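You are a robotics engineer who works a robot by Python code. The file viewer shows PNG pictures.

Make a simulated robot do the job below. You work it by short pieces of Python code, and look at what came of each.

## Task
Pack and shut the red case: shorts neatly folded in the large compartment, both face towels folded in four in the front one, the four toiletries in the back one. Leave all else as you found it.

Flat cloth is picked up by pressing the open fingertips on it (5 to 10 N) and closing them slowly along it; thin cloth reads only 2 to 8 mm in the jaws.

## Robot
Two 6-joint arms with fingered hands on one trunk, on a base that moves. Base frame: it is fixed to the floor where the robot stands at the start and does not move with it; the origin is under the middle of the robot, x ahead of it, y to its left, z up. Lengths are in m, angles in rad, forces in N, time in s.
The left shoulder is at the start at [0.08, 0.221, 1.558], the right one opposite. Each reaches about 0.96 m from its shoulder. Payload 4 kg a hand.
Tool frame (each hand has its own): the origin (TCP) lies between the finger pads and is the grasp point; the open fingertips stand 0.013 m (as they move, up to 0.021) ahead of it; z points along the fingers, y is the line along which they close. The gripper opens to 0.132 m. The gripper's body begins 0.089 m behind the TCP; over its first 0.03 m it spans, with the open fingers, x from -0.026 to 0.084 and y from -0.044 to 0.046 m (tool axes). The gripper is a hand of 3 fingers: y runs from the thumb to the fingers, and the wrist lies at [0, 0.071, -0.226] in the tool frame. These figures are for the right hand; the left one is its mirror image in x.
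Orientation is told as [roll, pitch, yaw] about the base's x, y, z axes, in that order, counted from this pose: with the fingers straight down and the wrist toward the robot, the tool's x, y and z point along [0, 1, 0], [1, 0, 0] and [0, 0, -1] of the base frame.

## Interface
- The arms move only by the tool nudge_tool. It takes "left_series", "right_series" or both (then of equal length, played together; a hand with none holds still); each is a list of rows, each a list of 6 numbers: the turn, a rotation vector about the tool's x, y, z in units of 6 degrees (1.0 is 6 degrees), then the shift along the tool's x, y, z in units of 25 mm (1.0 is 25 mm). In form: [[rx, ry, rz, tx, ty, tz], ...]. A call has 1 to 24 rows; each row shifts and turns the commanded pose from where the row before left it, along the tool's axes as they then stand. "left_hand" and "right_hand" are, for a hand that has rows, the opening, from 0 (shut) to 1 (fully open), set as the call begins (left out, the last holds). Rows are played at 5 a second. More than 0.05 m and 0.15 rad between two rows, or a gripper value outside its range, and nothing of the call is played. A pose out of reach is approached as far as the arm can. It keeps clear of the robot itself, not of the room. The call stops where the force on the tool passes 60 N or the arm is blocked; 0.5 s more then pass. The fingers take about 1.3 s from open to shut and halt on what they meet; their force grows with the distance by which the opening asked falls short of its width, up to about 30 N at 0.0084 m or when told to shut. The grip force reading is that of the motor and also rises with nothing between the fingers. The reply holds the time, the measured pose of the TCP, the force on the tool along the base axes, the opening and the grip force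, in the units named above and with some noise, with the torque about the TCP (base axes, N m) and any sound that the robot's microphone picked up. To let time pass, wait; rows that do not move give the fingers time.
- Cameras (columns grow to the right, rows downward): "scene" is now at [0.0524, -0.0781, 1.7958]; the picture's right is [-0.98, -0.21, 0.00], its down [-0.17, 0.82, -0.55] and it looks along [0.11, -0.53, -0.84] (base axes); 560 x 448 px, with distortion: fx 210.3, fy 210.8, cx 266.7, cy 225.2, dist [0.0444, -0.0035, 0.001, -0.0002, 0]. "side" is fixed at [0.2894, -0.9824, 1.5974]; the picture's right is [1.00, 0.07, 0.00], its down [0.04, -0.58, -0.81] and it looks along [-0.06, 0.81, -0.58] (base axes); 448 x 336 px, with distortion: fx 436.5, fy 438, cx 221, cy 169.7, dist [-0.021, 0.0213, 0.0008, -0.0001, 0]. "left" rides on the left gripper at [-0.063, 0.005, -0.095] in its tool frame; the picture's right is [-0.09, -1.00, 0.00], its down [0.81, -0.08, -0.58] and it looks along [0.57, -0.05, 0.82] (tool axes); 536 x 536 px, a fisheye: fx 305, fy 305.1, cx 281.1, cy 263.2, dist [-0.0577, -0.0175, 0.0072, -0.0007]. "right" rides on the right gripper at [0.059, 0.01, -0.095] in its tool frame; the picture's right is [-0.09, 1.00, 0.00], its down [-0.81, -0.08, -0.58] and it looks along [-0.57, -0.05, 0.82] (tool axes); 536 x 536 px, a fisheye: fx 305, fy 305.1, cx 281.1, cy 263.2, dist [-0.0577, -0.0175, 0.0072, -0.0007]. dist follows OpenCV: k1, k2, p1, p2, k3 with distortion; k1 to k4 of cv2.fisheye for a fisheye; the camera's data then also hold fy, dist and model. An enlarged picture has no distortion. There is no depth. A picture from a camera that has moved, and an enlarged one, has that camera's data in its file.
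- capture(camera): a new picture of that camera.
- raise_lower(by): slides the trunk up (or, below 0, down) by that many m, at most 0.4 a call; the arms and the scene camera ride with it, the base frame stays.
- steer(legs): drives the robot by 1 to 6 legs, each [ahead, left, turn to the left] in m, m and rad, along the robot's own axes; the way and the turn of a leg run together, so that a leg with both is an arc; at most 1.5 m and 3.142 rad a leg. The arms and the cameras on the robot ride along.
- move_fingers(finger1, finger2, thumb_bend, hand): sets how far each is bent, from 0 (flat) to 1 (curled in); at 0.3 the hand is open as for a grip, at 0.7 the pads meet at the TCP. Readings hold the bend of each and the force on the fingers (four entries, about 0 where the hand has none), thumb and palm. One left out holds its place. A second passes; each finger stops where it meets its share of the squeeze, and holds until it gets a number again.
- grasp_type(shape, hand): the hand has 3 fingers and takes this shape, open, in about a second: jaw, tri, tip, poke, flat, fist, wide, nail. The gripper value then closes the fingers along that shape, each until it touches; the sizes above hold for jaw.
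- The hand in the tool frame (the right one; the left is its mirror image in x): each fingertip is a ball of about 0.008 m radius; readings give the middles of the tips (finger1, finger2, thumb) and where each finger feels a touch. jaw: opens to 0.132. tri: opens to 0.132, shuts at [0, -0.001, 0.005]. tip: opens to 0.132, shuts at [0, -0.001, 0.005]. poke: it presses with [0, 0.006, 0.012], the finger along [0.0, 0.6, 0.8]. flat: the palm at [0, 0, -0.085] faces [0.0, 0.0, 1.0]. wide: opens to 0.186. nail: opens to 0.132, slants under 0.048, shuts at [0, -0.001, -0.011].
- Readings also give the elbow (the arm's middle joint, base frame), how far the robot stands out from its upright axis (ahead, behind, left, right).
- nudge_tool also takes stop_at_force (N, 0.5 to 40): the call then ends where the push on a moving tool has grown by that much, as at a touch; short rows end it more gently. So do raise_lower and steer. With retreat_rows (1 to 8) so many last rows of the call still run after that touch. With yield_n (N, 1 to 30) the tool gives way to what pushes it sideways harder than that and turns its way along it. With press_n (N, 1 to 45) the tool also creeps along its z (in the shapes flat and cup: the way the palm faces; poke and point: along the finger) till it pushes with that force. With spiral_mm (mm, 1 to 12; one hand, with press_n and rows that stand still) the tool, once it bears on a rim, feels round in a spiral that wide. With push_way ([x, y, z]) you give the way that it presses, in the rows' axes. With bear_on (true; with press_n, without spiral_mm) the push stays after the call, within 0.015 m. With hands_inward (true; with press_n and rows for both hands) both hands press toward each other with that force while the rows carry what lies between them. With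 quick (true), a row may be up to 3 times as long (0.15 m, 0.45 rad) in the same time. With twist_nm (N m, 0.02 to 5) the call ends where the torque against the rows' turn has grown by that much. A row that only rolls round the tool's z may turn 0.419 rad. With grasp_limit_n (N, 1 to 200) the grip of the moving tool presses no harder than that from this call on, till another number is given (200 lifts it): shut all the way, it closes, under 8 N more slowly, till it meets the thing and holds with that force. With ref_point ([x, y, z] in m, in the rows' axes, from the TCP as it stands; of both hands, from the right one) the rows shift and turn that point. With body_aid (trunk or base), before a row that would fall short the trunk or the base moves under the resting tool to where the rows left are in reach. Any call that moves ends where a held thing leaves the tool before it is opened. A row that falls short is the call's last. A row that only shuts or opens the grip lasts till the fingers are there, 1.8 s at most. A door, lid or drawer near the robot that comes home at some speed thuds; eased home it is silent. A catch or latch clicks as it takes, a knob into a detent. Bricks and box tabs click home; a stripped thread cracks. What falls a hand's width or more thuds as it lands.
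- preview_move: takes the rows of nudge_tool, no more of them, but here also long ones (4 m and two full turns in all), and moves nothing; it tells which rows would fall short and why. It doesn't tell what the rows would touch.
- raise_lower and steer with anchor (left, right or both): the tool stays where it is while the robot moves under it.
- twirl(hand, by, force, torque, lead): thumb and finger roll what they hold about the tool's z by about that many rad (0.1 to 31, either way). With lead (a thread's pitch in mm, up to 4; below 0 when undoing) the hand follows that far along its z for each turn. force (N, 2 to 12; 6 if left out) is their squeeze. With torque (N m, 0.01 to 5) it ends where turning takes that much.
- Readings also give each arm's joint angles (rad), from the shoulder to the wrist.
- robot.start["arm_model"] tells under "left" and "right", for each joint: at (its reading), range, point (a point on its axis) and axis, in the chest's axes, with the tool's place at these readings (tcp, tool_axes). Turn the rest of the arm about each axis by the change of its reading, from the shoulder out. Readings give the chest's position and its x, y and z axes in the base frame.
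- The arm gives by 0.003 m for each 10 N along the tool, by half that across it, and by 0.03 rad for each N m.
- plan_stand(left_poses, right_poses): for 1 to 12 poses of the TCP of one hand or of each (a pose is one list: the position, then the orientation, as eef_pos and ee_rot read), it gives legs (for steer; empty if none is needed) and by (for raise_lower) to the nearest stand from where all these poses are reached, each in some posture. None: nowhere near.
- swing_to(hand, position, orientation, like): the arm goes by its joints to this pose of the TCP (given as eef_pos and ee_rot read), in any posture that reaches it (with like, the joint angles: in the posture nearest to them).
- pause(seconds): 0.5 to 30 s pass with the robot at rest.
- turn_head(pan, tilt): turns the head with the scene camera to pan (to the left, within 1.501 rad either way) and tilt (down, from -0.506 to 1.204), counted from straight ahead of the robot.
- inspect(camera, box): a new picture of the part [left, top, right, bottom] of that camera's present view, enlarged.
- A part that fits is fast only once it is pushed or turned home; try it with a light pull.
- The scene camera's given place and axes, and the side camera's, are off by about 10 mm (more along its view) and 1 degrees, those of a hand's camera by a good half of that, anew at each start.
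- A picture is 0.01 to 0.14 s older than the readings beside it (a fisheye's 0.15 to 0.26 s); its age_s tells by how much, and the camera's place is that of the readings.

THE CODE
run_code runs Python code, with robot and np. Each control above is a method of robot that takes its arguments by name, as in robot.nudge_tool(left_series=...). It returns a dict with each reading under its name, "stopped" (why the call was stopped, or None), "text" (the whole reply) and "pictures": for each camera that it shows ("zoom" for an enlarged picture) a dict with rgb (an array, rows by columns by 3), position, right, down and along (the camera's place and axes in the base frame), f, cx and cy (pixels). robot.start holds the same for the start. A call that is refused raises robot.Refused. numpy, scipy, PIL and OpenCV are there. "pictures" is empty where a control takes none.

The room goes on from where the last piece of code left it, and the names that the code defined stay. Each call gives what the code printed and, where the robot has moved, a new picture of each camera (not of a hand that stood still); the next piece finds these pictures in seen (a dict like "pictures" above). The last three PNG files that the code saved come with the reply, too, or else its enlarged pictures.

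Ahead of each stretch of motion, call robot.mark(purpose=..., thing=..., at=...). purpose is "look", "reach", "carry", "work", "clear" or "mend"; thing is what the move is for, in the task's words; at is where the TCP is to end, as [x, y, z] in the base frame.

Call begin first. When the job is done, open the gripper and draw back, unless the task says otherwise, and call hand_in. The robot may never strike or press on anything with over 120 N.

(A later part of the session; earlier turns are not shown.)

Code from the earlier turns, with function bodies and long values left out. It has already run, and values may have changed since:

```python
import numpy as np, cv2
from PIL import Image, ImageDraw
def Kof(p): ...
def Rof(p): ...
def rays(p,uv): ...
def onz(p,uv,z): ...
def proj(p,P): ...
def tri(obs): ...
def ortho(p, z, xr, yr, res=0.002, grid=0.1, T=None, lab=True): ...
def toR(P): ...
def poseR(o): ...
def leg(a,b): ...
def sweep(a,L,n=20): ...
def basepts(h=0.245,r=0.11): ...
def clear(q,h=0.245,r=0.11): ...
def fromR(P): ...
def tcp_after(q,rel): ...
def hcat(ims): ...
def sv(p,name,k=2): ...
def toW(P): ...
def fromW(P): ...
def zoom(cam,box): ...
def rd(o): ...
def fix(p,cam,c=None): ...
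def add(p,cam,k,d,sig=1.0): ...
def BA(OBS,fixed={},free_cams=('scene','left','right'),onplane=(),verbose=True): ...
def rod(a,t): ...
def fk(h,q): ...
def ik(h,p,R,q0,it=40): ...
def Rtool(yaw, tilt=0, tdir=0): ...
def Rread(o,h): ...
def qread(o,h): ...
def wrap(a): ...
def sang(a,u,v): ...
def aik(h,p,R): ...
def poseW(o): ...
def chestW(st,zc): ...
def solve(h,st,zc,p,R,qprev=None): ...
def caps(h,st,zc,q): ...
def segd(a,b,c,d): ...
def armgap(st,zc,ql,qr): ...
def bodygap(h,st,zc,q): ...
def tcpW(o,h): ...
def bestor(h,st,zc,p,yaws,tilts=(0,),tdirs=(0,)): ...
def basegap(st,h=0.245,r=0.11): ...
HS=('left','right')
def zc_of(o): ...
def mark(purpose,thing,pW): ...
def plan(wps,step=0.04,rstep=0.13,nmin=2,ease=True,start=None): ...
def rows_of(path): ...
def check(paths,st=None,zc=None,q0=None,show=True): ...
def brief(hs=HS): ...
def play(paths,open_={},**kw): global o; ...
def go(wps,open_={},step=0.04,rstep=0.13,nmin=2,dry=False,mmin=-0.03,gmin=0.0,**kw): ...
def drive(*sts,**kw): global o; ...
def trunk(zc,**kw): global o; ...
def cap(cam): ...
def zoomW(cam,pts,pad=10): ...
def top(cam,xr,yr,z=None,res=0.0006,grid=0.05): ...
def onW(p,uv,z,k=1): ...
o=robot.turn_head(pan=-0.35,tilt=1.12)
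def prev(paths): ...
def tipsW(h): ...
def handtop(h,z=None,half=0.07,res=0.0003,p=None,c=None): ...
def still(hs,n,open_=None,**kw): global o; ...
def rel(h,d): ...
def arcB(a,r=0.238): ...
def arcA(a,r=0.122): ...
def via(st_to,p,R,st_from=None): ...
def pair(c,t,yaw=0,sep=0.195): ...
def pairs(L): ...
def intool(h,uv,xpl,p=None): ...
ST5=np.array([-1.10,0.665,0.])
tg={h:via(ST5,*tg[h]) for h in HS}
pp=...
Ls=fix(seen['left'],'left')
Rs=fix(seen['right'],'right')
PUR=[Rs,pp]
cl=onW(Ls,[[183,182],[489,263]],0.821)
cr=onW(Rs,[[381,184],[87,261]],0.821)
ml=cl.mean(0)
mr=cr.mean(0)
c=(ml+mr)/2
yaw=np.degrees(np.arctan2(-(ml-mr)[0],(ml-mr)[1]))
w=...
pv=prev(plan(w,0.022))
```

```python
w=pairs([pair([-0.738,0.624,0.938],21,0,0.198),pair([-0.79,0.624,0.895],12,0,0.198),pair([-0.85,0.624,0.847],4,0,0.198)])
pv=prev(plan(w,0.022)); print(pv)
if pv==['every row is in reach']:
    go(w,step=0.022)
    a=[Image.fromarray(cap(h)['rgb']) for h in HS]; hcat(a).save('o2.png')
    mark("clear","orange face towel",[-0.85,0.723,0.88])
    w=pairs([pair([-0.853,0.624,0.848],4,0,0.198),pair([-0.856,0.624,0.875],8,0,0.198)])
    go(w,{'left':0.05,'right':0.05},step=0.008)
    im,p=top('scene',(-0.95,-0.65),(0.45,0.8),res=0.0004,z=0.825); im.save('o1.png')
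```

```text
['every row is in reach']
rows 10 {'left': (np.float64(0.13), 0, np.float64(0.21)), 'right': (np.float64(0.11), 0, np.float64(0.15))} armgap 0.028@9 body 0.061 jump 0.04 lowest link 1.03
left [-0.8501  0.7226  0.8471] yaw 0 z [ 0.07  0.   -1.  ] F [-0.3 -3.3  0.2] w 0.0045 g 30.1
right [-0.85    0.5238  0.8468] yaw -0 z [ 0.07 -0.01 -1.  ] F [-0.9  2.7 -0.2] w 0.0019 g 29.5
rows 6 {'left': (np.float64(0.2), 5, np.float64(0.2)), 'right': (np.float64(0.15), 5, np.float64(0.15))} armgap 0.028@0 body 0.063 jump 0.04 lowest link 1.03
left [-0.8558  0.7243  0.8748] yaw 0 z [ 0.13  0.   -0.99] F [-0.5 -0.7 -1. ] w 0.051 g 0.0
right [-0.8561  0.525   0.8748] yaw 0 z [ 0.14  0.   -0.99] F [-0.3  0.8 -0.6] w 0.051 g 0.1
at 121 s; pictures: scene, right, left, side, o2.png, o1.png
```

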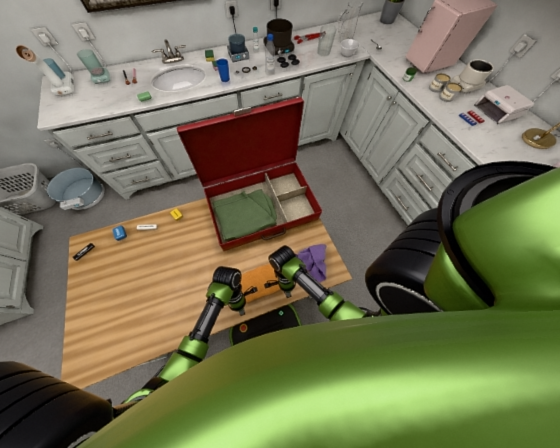

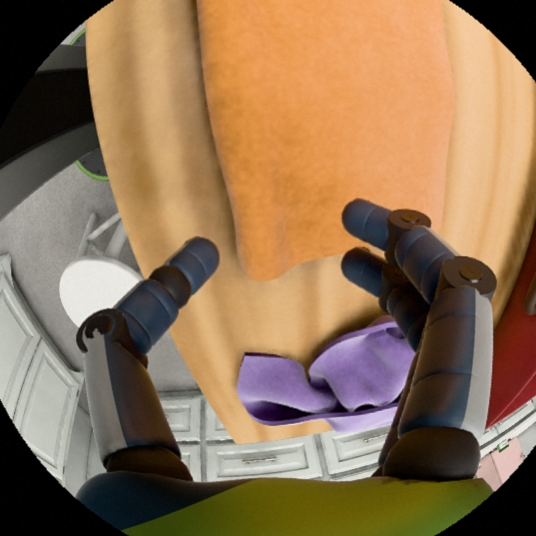

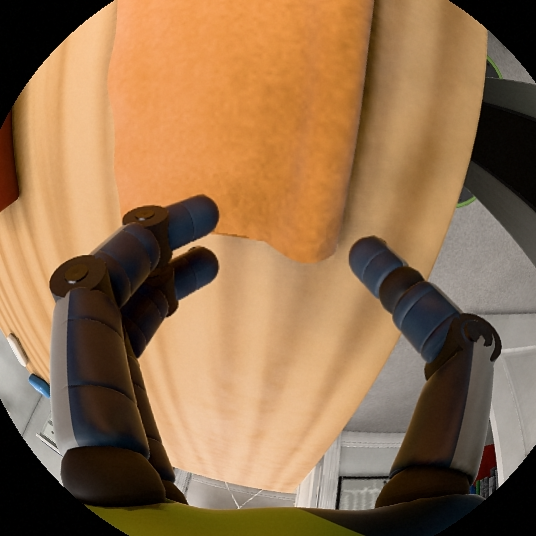

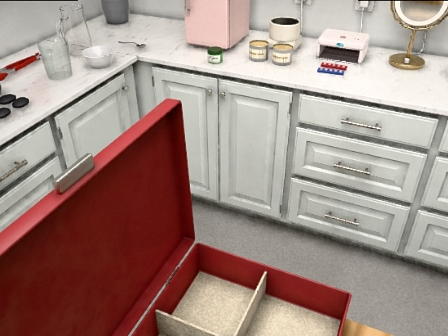

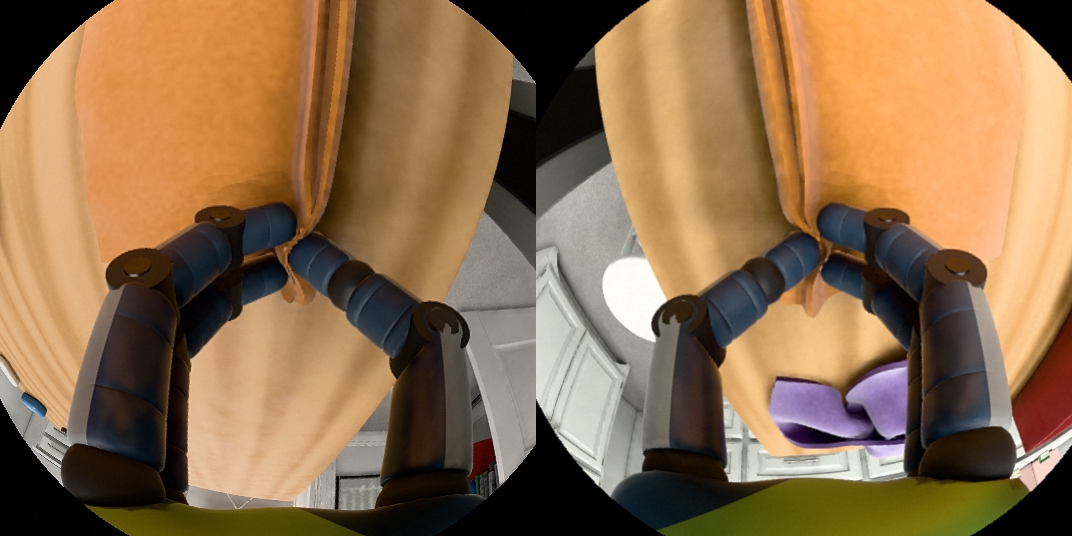

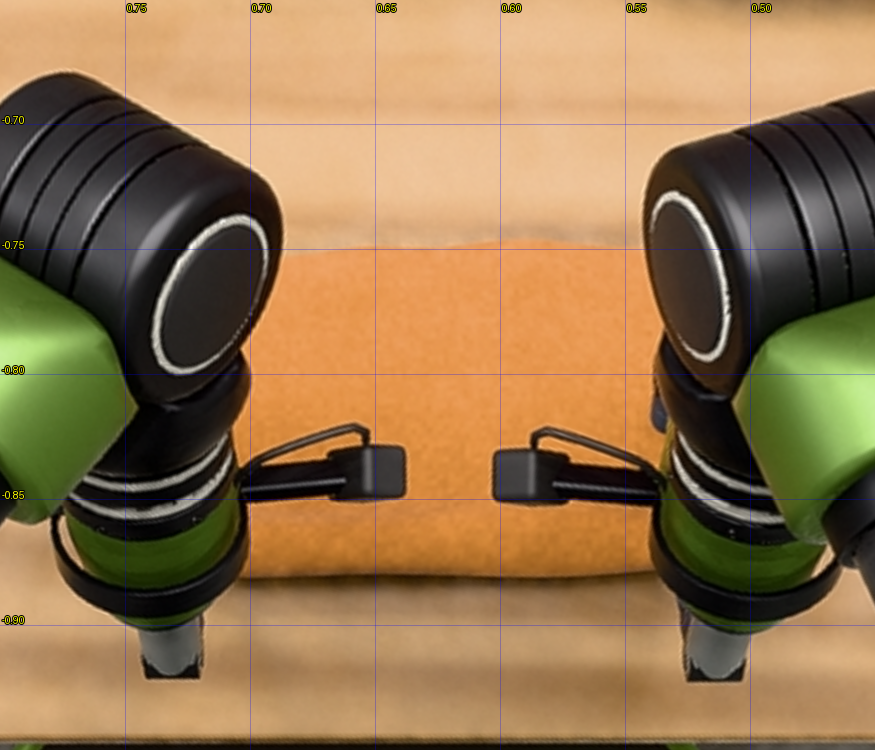

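```python
hcat([handtop('left',0.826,0.09,0.0004,c=[-0.815,0.72]),handtop('right',0.826,0.09,0.0004,c=[-0.815,0.53])]).save('o1.png')
PUR.append(zoomW('right',[[x,y,0.83] for x in(-0.92,-0.7) for y in(0.22,0.45)]))
st=poseW(o)
for zc in (1.585,1.55,1.52):
  for yw in (90,-90):
    print(zc,yw,[round(float(solve('right',st,zc,p,Rtool(yw,t,td))[1]),2) for p,t,td in (([-0.815,0.623,0.838],0,0),([-0.8,0.6,0.96],0,0),([-0.72,0.48,1.04],0,0),([-0.72,0.48,1.04],15,0),([-0.523,0.375,1.04],0,0),([-0.523,0.235,1.04],0,0),([-0.523,0.235,0.94],0,0),([-0.523,0.272,0.85],8,-90),([-0.523,0.335,0.85],8,90))])
```

```text
1.585 90 [0.2, -0.08, 0.0, 0.18, 0.29, 0.48, 0.24, -0.05, 0.02]
1.585 -90 [0.71, 0.61, 0.16, 0.39, 0.14, 0.07, 0.03, -0.12, -0.18]
1.55 90 [0.1, -0.17, -0.08, 0.1, 0.22, 0.41, 0.35, 0.07, 0.14]
1.55 -90 [0.81, 0.51, 0.08, 0.31, 0.07, -0.01, 0.13, 0.0, -0.06]
1.52 90 [0.02, -0.24, -0.14, 0.04, 0.16, 0.34, 0.44, 0.17, 0.24]
1.52 -90 [0.78, 0.42, 0.02, 0.24, 0.01, -0.07, 0.16, 0.1, 0.04]
at 121 s; pictures: o1.png
```

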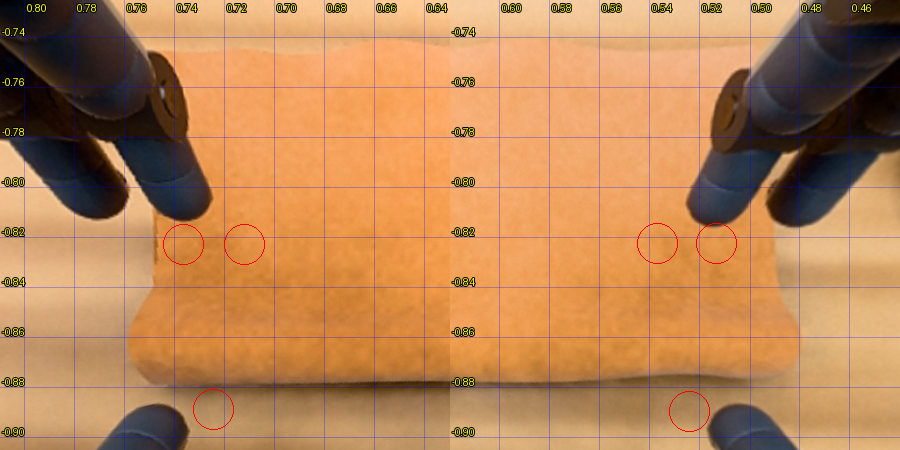

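```python
R90=Rtool(90)
w={'left':[([-0.83,0.84,0.915],Rtool(0,15,0)),([-0.79,0.95,0.95],Rtool(0,21,0))],'right':[([-0.84,0.56,0.885],Rtool(40,9,20)),([-0.817,0.619,0.880],R90)]}
pv=prev(plan(w)); print(pv)
if pv==['every row is in reach']:
    mark("reach","orange face towel",[-0.817,0.619,0.839])
    go(w,{'left':0.05,'right':0.05})
    trunk(1.552)
    im,p=top('scene',(-0.95,-0.65),(0.2,0.8),res=0.0005,z=0.825)
    hcat([im,handtop('right',0.826,0.15,0.0005)]).save('o1.png')
    pp=zoomW('scene',[[x,y,0.83] for x in(-0.92,-0.7) for y in(0.22,0.47)],3); PUR.append(pp); sv(pp,'o2.png'); brief()
```

```text
['every row is in reach']
rows 14 {'left': (np.float64(0.12), 9, np.float64(0.13)), 'right': (np.float64(0.04), 8, np.float64(0.09))} armgap 0.037@0 body -0.001 jump 0.10 lowest link 1.06
left [-0.79    0.9501  0.9491] yaw 0 z [ 0.36 -0.01 -0.93] F [-1.6 -0.5  0. ] w 0.051 g 0.0
right [-0.8167  0.6193  0.8805] yaw 90 z [ 0. -0. -1.] F [ 2.4  2.3 -0.7] w 0.051 g 0.0
chest 1.552 None
left [-0.79    0.9499  0.9164] yaw 0 z [ 0.36 -0.   -0.93] F [-1.8 -0.6  0.6] w 0.051 g 0.0
right [-0.8168  0.619   0.8472] yaw 90 z [ 0.  0. -1.] F [3.  2.4 0. ] w 0.051 g 0.1
at 125 s; pictures: scene, right, left, side, o1.png, o2.png
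```

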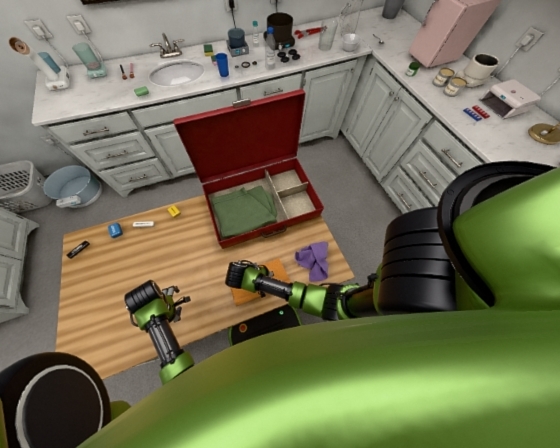

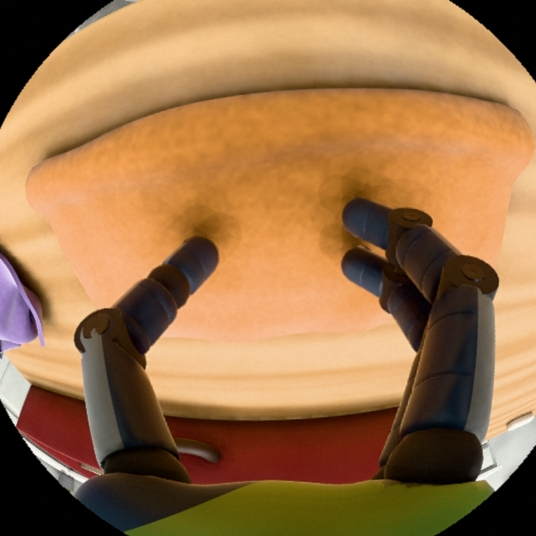

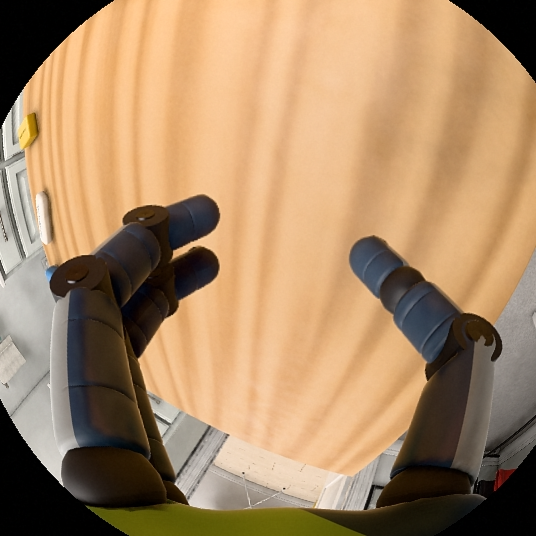

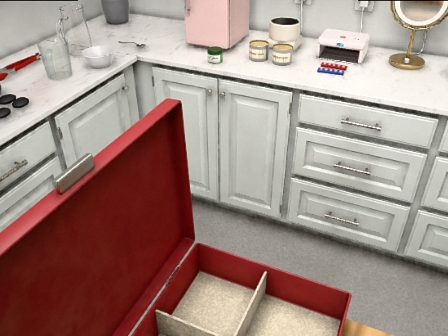

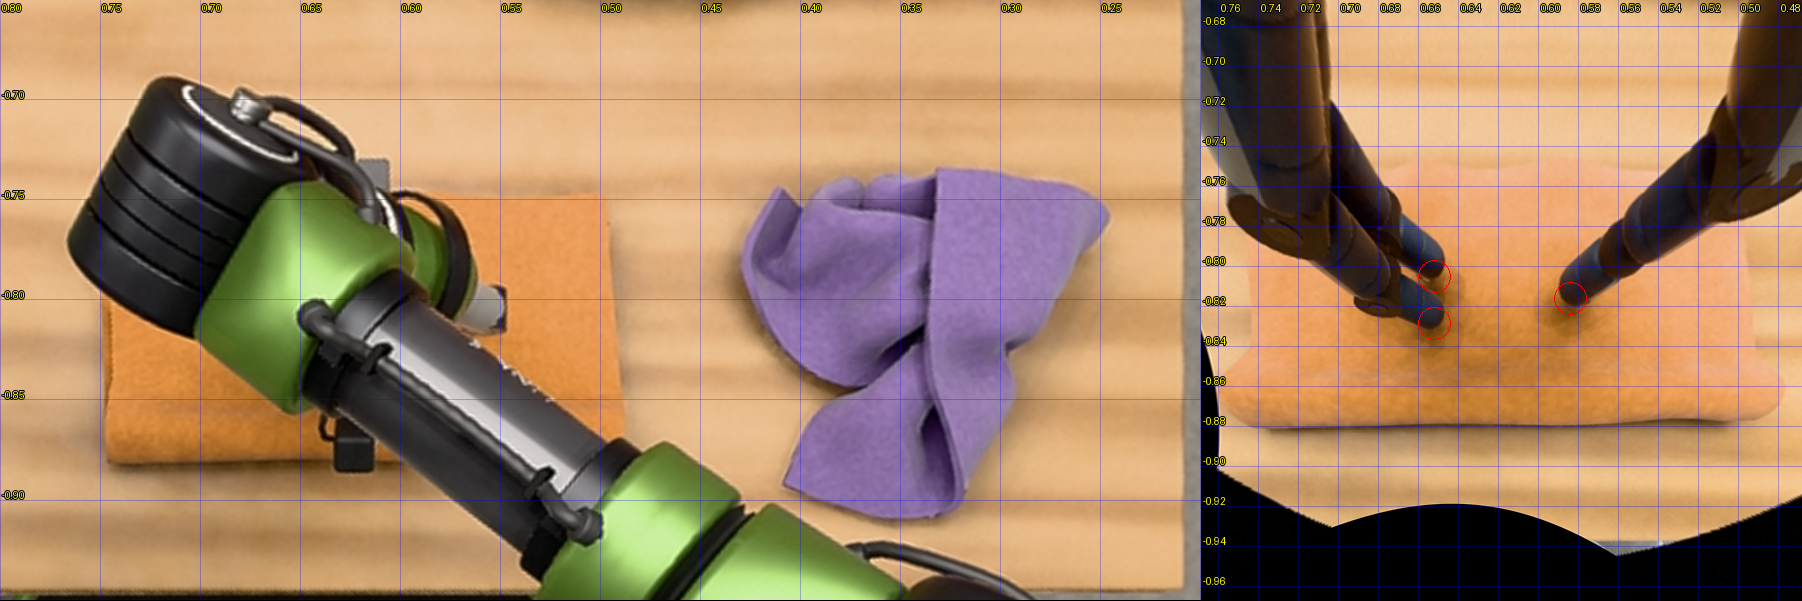

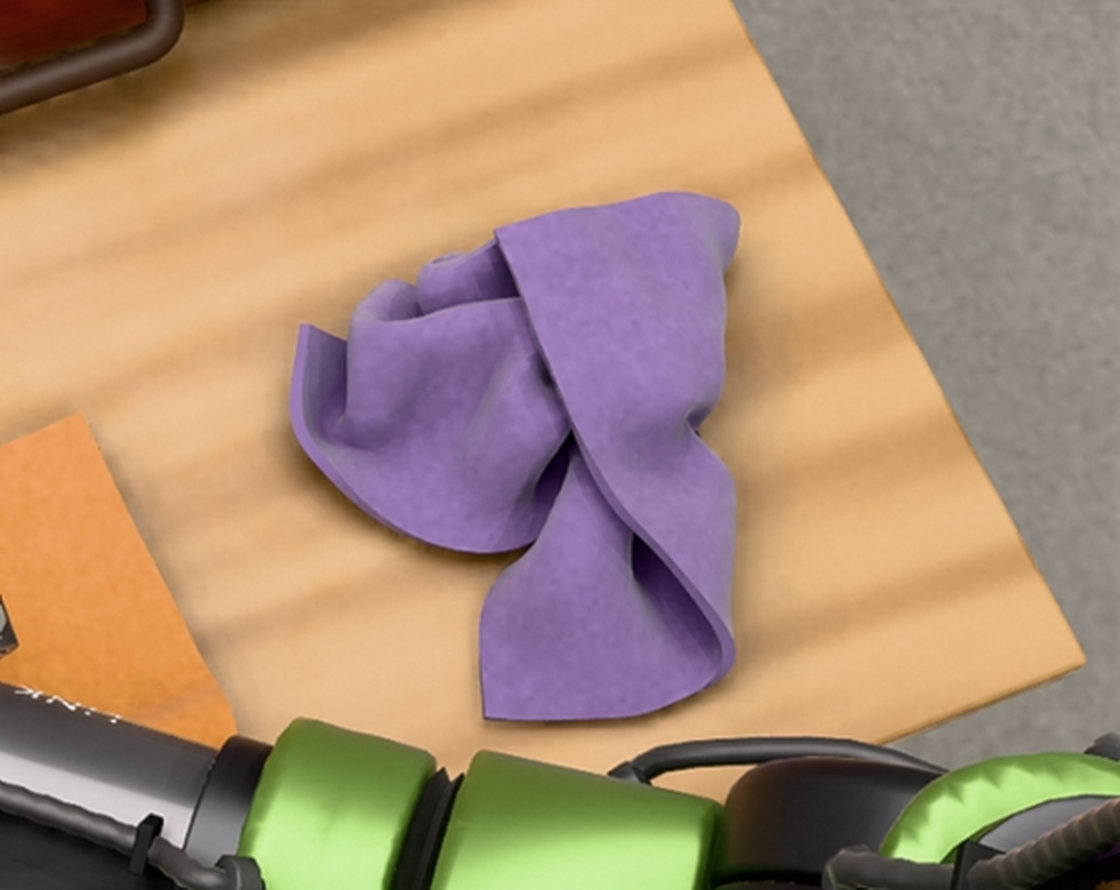

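```python
RH=('right',); LH=('left',)
still(RH,7,press_n=8); brief(RH)
mark("work","orange face towel",[-0.817,0.619,0.839])
still(RH,6,0.0,press_n=8,grasp_limit_n=7.5); brief(RH)
print(o['right_fingertips'])
pp=zoomW('scene',[[x,y,0.83] for x in(-0.92,-0.7) for y in(0.47,0.78)],3); sv(pp,'o1.png')
```

```text
right [-0.8165  0.6195  0.8391] yaw 90 z [ 0.  0. -1.] F [3.  3.1 7.1] w 0.0499 g 0.0
right [-0.8167  0.62    0.8395] yaw 90 z [ 0.  0. -1.] F [2.7 2.6 8.4] w 0.0125 g 0.2
[[0.0123, 0.019, 0.004], [-0.0122, 0.0171, 0.0059], [0.0002, -0.0149, 0.0053]]
at 129 s; pictures: scene, right, side, o1.png
```

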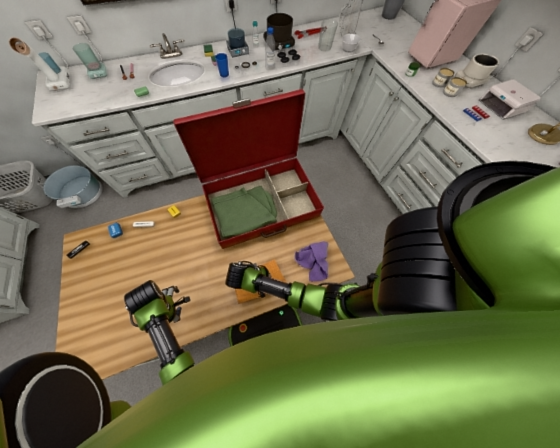

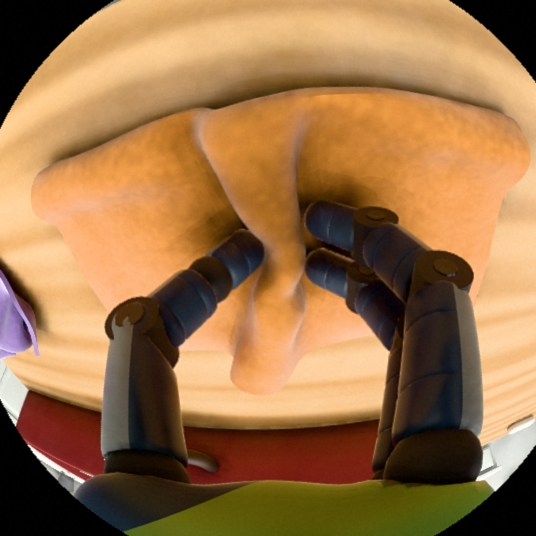

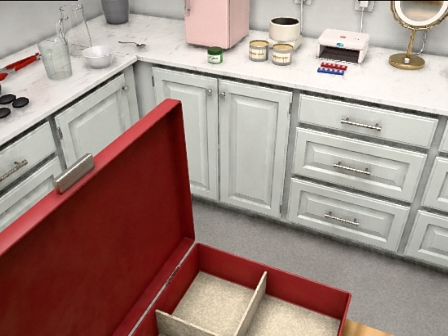

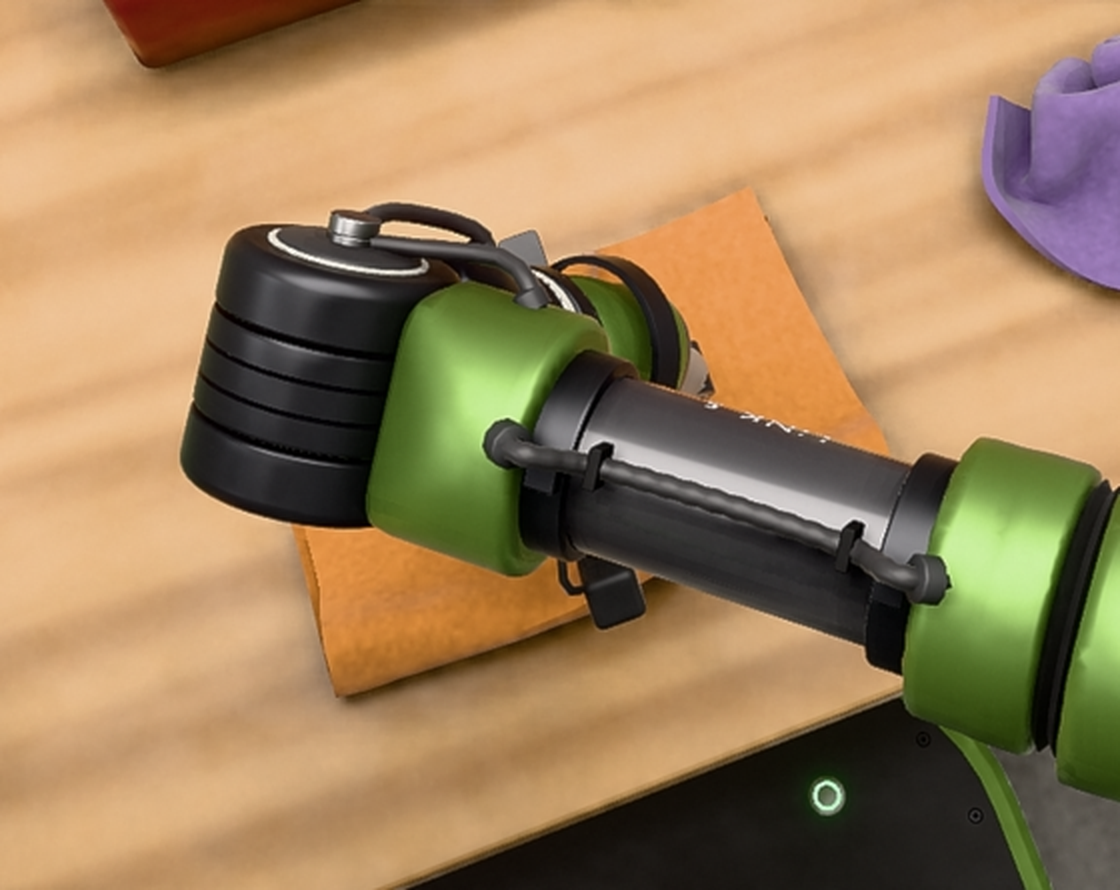

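```python
still(RH,3,0.0,press_n=6,grasp_limit_n=200); brief(RH)
w={'right':[([-0.815,0.619,0.87],Rtool(90,4,70)),([-0.79,0.612,0.93],Rtool(90,15,70)),([-0.745,0.57,1.0],Rtool(90,22,60)),([-0.68,0.46,1.04],Rtool(90,14,40))]}
pv=prev(plan(w,0.025)); print(pv); go(w,step=0.025,dry=True)
if pv==['every row is in reach']:
    mark("carry","orange face towel",[-0.523,0.28,0.85])
    go(w,step=0.025)
    pp=zoomW('scene',[[x,y,z] for x in(-0.8,-0.58) for y in(0.35,0.58) for z in(0.88,1.06)],3); sv(pp,'o1.png')
```

```text
right [-0.8163  0.6196  0.8387] yaw 90 z [ 0.  0. -1.] F [2.3 3.3 3.8] w 0.0112 g 29.7
['every row is in reach']
rows 15 {'right': (np.float64(0.09), 1, np.float64(0.17))} armgap 0.136@0 body 0.058 jump 0.12 lowest link 1.03
rows 15 {'right': (np.float64(0.09), 1, np.float64(0.17))} armgap 0.136@0 body 0.058 jump 0.12 lowest link 1.03
right [-0.6805  0.4595  1.0395] yaw 91 z [ 0.18  0.15 -0.97] F [ 1.4  3.  -1. ] w 0.0114 g 30.4
at 134 s; pictures: scene, right, side, o1.png
```

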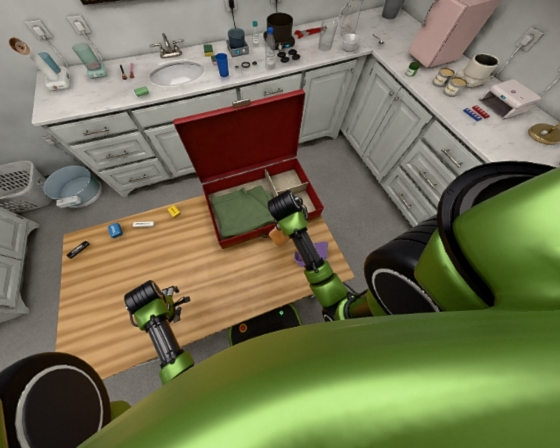

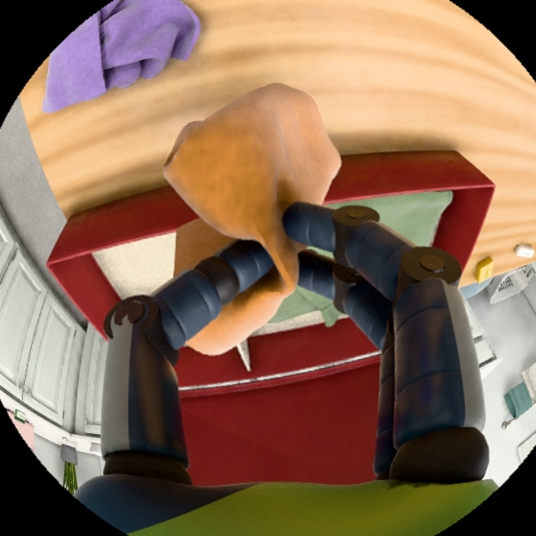

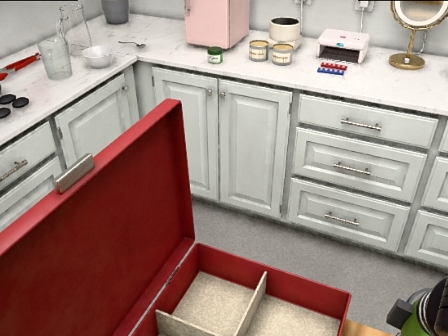

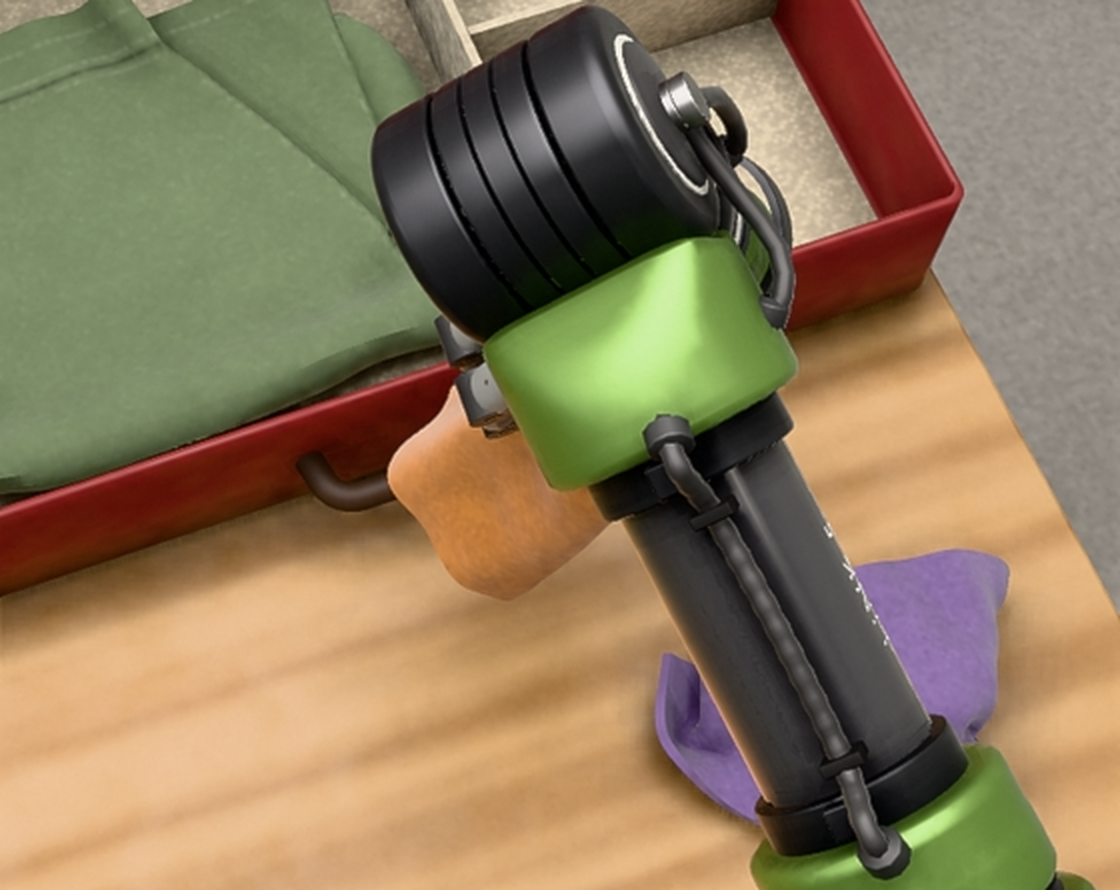

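```python
w={'right':[([-0.60,0.445,1.04],Rtool(90,7,40)),([-0.523,0.44,1.035],Rtool(90,2,90))]}
go(w,step=0.025)
c=tcpW(o,'right')[0]; box=[[c[0]+x,c[1]+y,z] for x in(-0.09,0.09) for y in(-0.1,0.1) for z in(0.88,1.06)]
v1=zoomW('scene',box,3); v2=zoomW('side',box,3); v3=fix(zoom('right',[120,40,400,400]),'right')
hcat([Image.fromarray(v['rgb']) for v in(v1,v2,v3)]).save('o1.png')
```

```text
rows 8 {'right': (np.float64(0.13), 4, np.float64(0.16))} armgap 0.296@0 body 0.050 jump 0.11 lowest link 1.11
right [-0.5225  0.44    1.0348] yaw 90 z [-0.    0.03 -1.  ] F [ 2.   2.7 -0.7] w 0.0114 g 30.0
at 137 s; pictures: scene, right, side, o1.png
```

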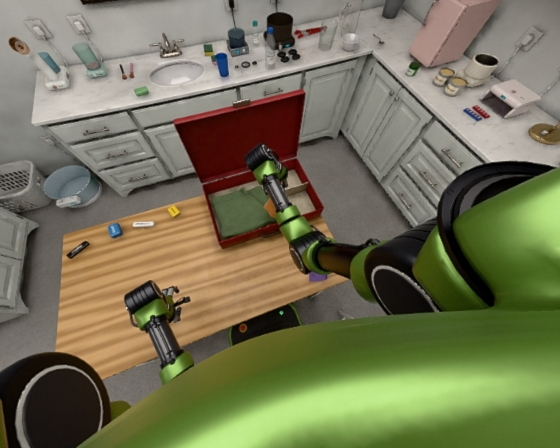

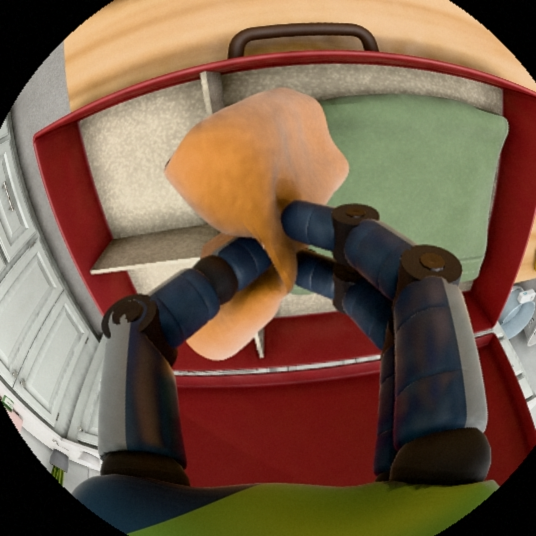

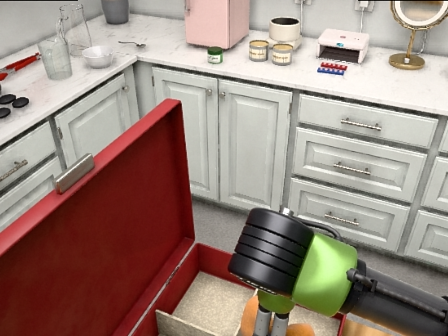

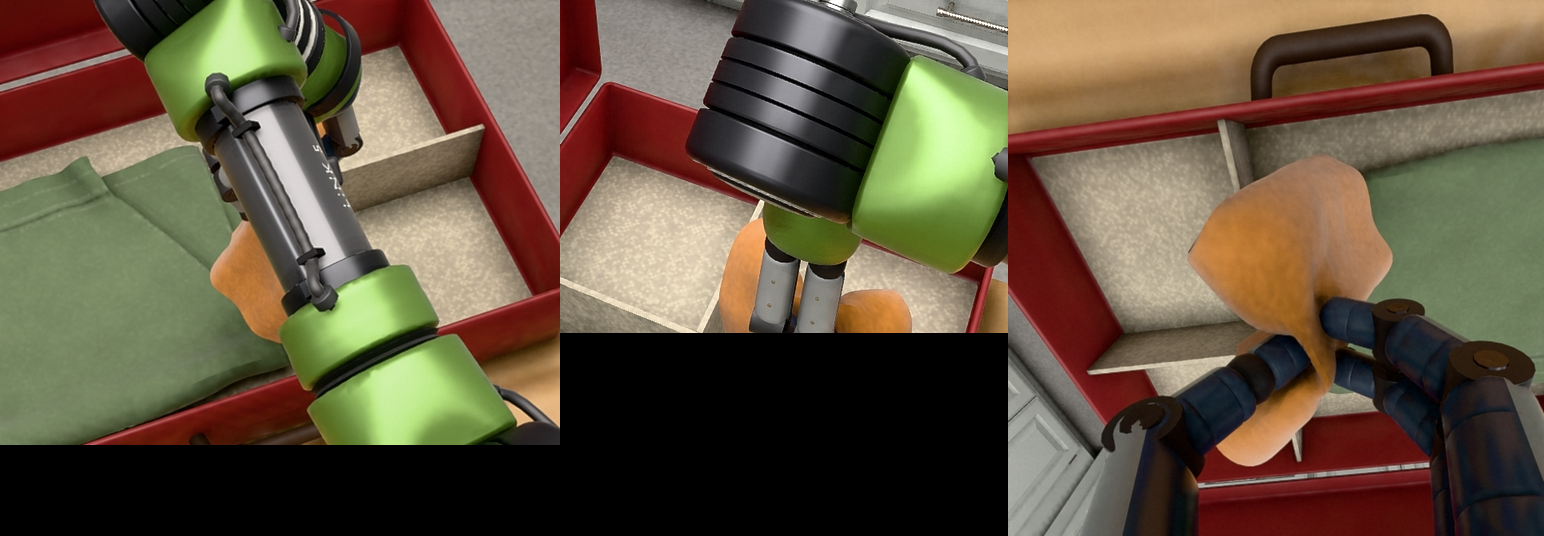

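```python
print(o['right_fingertips'],o['right_bend'],o['right_finger forces'])
mark("carry","orange face towel",[-0.523,0.28,0.85])
w={'right':[([-0.523,0.44,1.0],Rtool(90,2,90))]}
go(w,{'right':0.0},step=0.015,grasp_limit_n=5)
print(o['right_fingertips'],o['right_bend'],o['right_finger forces'])
```

```text
[[0.0119, 0.0092, 0.0029], [-0.0118, 0.01, 0.004], [0.0003, -0.0105, 0.0017]] [0.7, 0.7, 0.67] [0.0, 0.0, 0.0, 0.1, 0.0, 0.1]
rows 4 {'right': (np.float64(0.17), 0, np.float64(0.23))} armgap 0.309@3 body 0.055 jump 0.03 lowest link 1.14
right [-0.5229  0.44    1.0001] yaw 90 z [ 0.    0.04 -1.  ] F [ 2.5  2.5 -1. ] w 0.0102 g 5.6
[[0.0113, 0.0101, 0.0051], [-0.012, 0.0107, 0.005], [-0.0008, -0.0133, 0.0025]] [0.68, 0.69, 0.67] [0.0, 0.0, 0.1, 0.0, 0.0, 0.1]
at 139 s; pictures: scene, right, side
```

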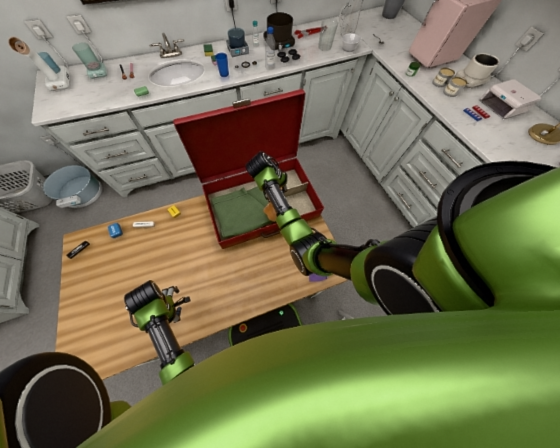

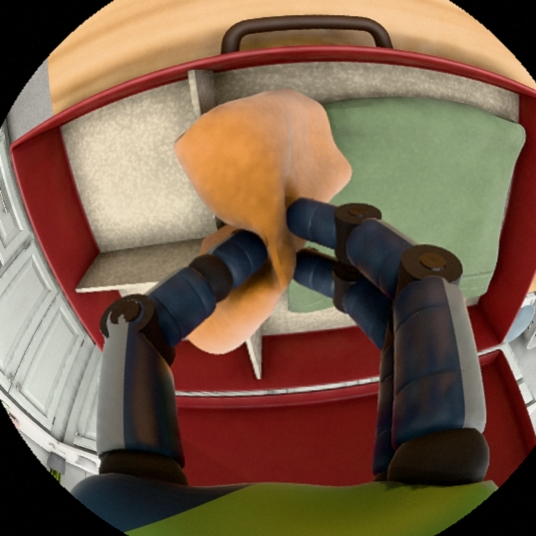

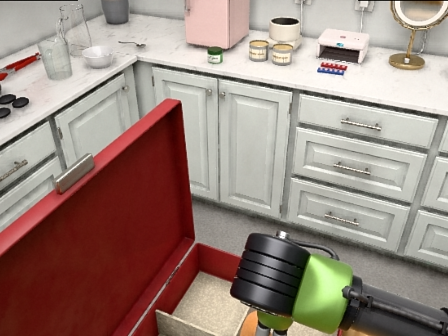

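```python
w={'right':[([-0.526,0.43,0.968],Rtool(90,0,90)),([-0.527,0.385,0.952],Rtool(90,2,-90)),([-0.527,0.335,0.925],Rtool(90,5,-90))]}
print(prev(plan(w,0.018))); go(w,step=0.018)
box=[[x,y,z] for x in(-0.61,-0.43) for y in(0.21,0.43) for z in(0.82,0.93)]
v1=zoomW('scene',box,3); v2=zoomW('side',box,3)
hcat([Image.fromarray(v['rgb']) for v in(v1,v2)]).save('o1.png')
```

```text
['every row is in reach']
rows 10 {'right': (np.float64(0.25), 0, np.float64(0.36))} armgap 0.308@0 body 0.054 jump 0.04 lowest link 1.09
right [-0.5275  0.3344  0.9252] yaw 90 z [-0.   -0.09 -1.  ] F [ 2.5  3.2 -0.2] w 0.0099 g 4.7
at 142 s; pictures: scene, right, side, o1.png
```

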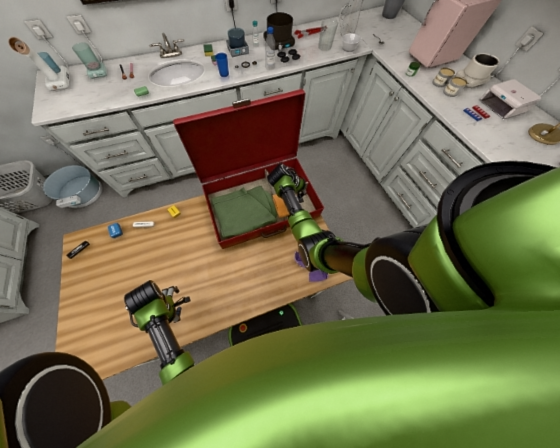

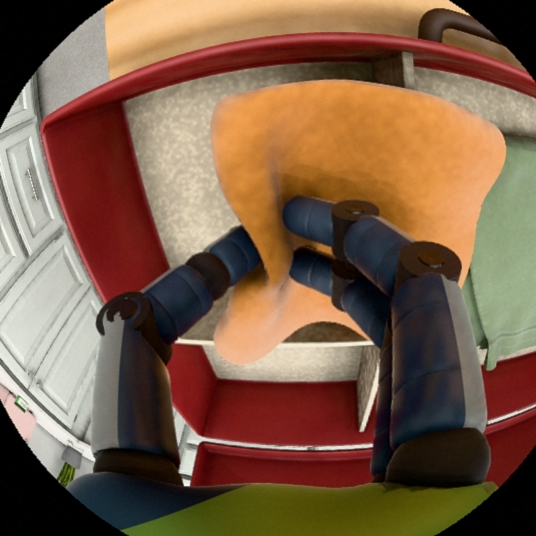

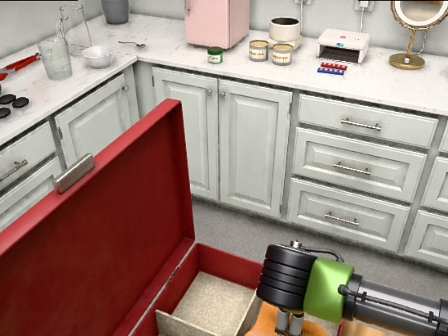

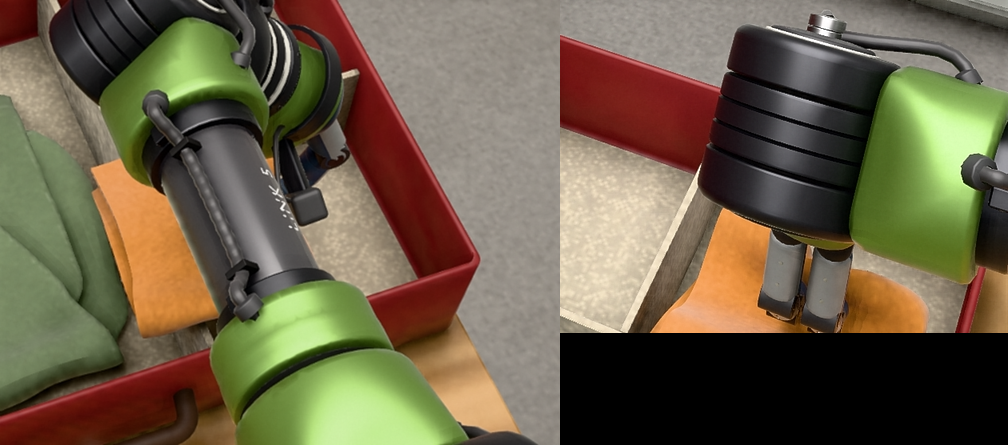

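```python
w={'right':[([-0.526,0.295,0.905],Rtool(90,9,-90)),([-0.526,0.278,0.882],Rtool(90,10,-90)),([-0.526,0.277,0.852],Rtool(90,9,-90))]}
print(prev(plan(w,0.014))); go(w,step=0.014)
v1=zoomW('scene',box,3); v2=zoomW('side',box,3)
hcat([Image.fromarray(v['rgb']) for v in(v1,v2)]).save('o1.png')
```

```text
['every row is in reach']
rows 9 {'right': (np.float64(0.08), 8, np.float64(0.08))} armgap 0.314@0 body 0.064 jump 0.07 lowest link 1.01
right [-0.5249  0.2769  0.8535] yaw 90 z [ 0.   -0.16 -0.99] F [1.9 1.4 4. ] w 0.0099 g 4.8
at 144 s; pictures: scene, right, side, o1.png
```

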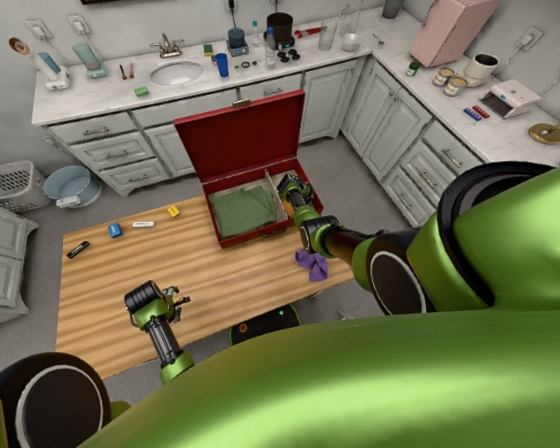

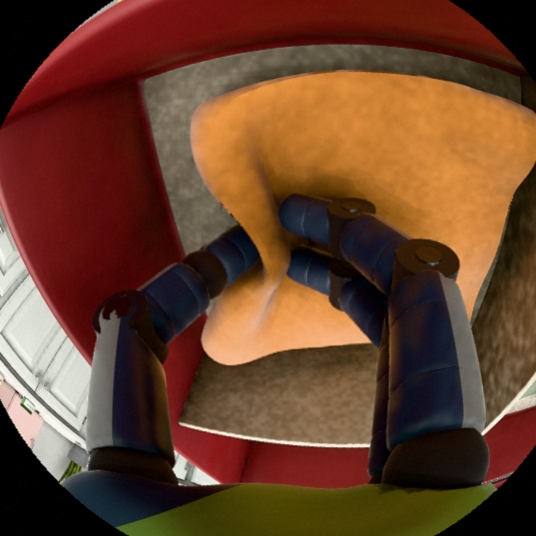

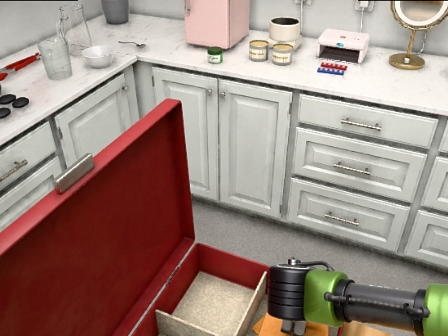

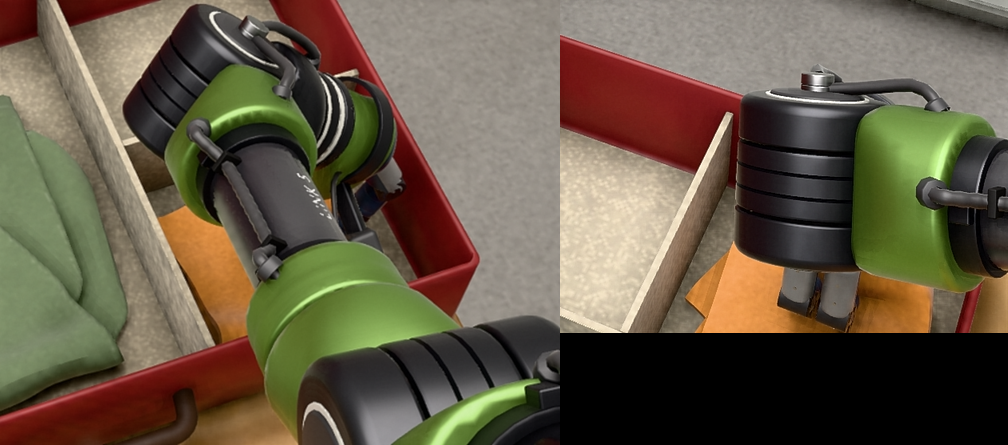

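```python
mark("clear","orange face towel",[-0.526,0.30,0.95])
w={'right':[([-0.526,0.28,0.858],Rtool(90,9,-90)),([-0.526,0.283,0.885],Rtool(90,7,-90)),([-0.53,0.30,0.95],Rtool(90,2,-90))]}
go({'right':w['right'][:2]},{'right':0.034},step=0.008,grasp_limit_n=200)
go({'right':w['right'][2:]},step=0.025)
v2=zoomW('side',box,3)
hcat([handtop('right',0.835,0.11,0.0004,c=[-0.523,0.305]),Image.fromarray(v2['rgb'])]).save('o1.png')
```

```text
rows 6 {'right': (np.float64(0.09), 0, np.float64(0.2))} armgap 0.316@1 body 0.072 jump 0.05 lowest link 1.02
right [-0.5264  0.2833  0.8832] yaw 90 z [-0.   -0.11 -0.99] F [ 2.2  2.6 -0.3] w 0.033 g 0.1
rows 5 {'right': (np.float64(0.23), 0, np.float64(0.45))} armgap 0.315@4 body 0.067 jump 0.09 lowest link 1.06
right [-0.5307  0.3002  0.9502] yaw 90 z [ 0.   -0.04 -1.  ] F [ 2.4  2.9 -0.7] w 0.033 g 0.0
at 148 s; pictures: scene, right, side, o1.png
```

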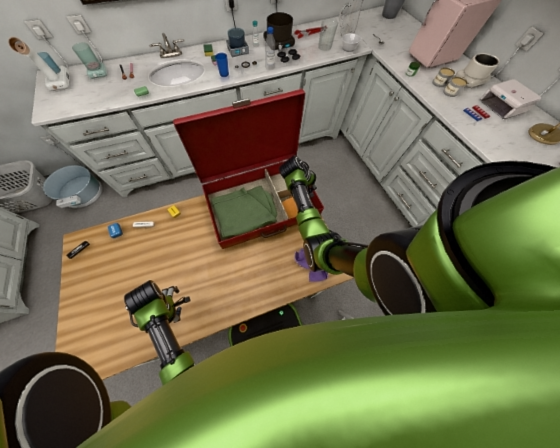

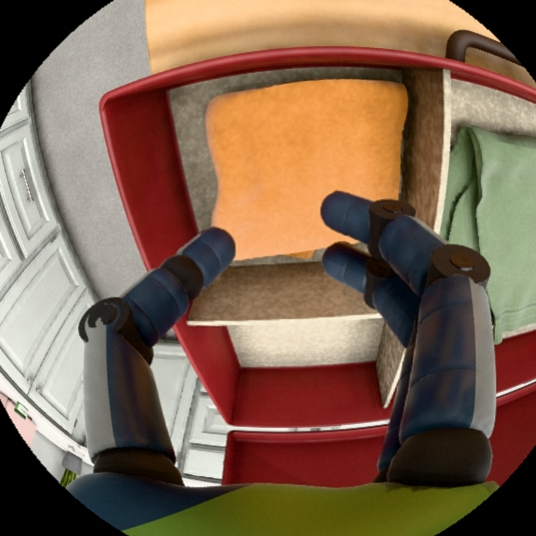

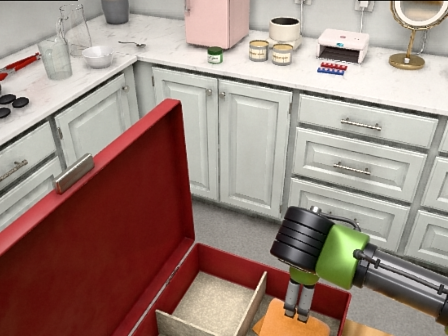

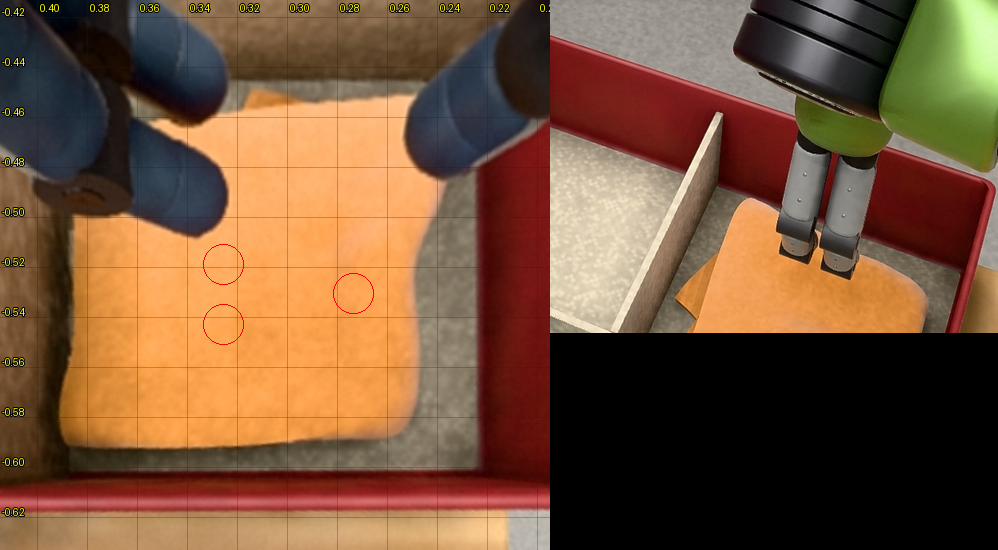

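```python
a=fix(zoom('right',[260,200,380,290]),'right'); b=fix(zoom('side',[240,286,310,336]),'side'); c=zoomW('scene',box,1)
sv(a,'o1.png'); sv(b,'o2.png'); sv(c,'o3.png')
```

```text
at 148 s; pictures: o1.png, o2.png, o3.png
```

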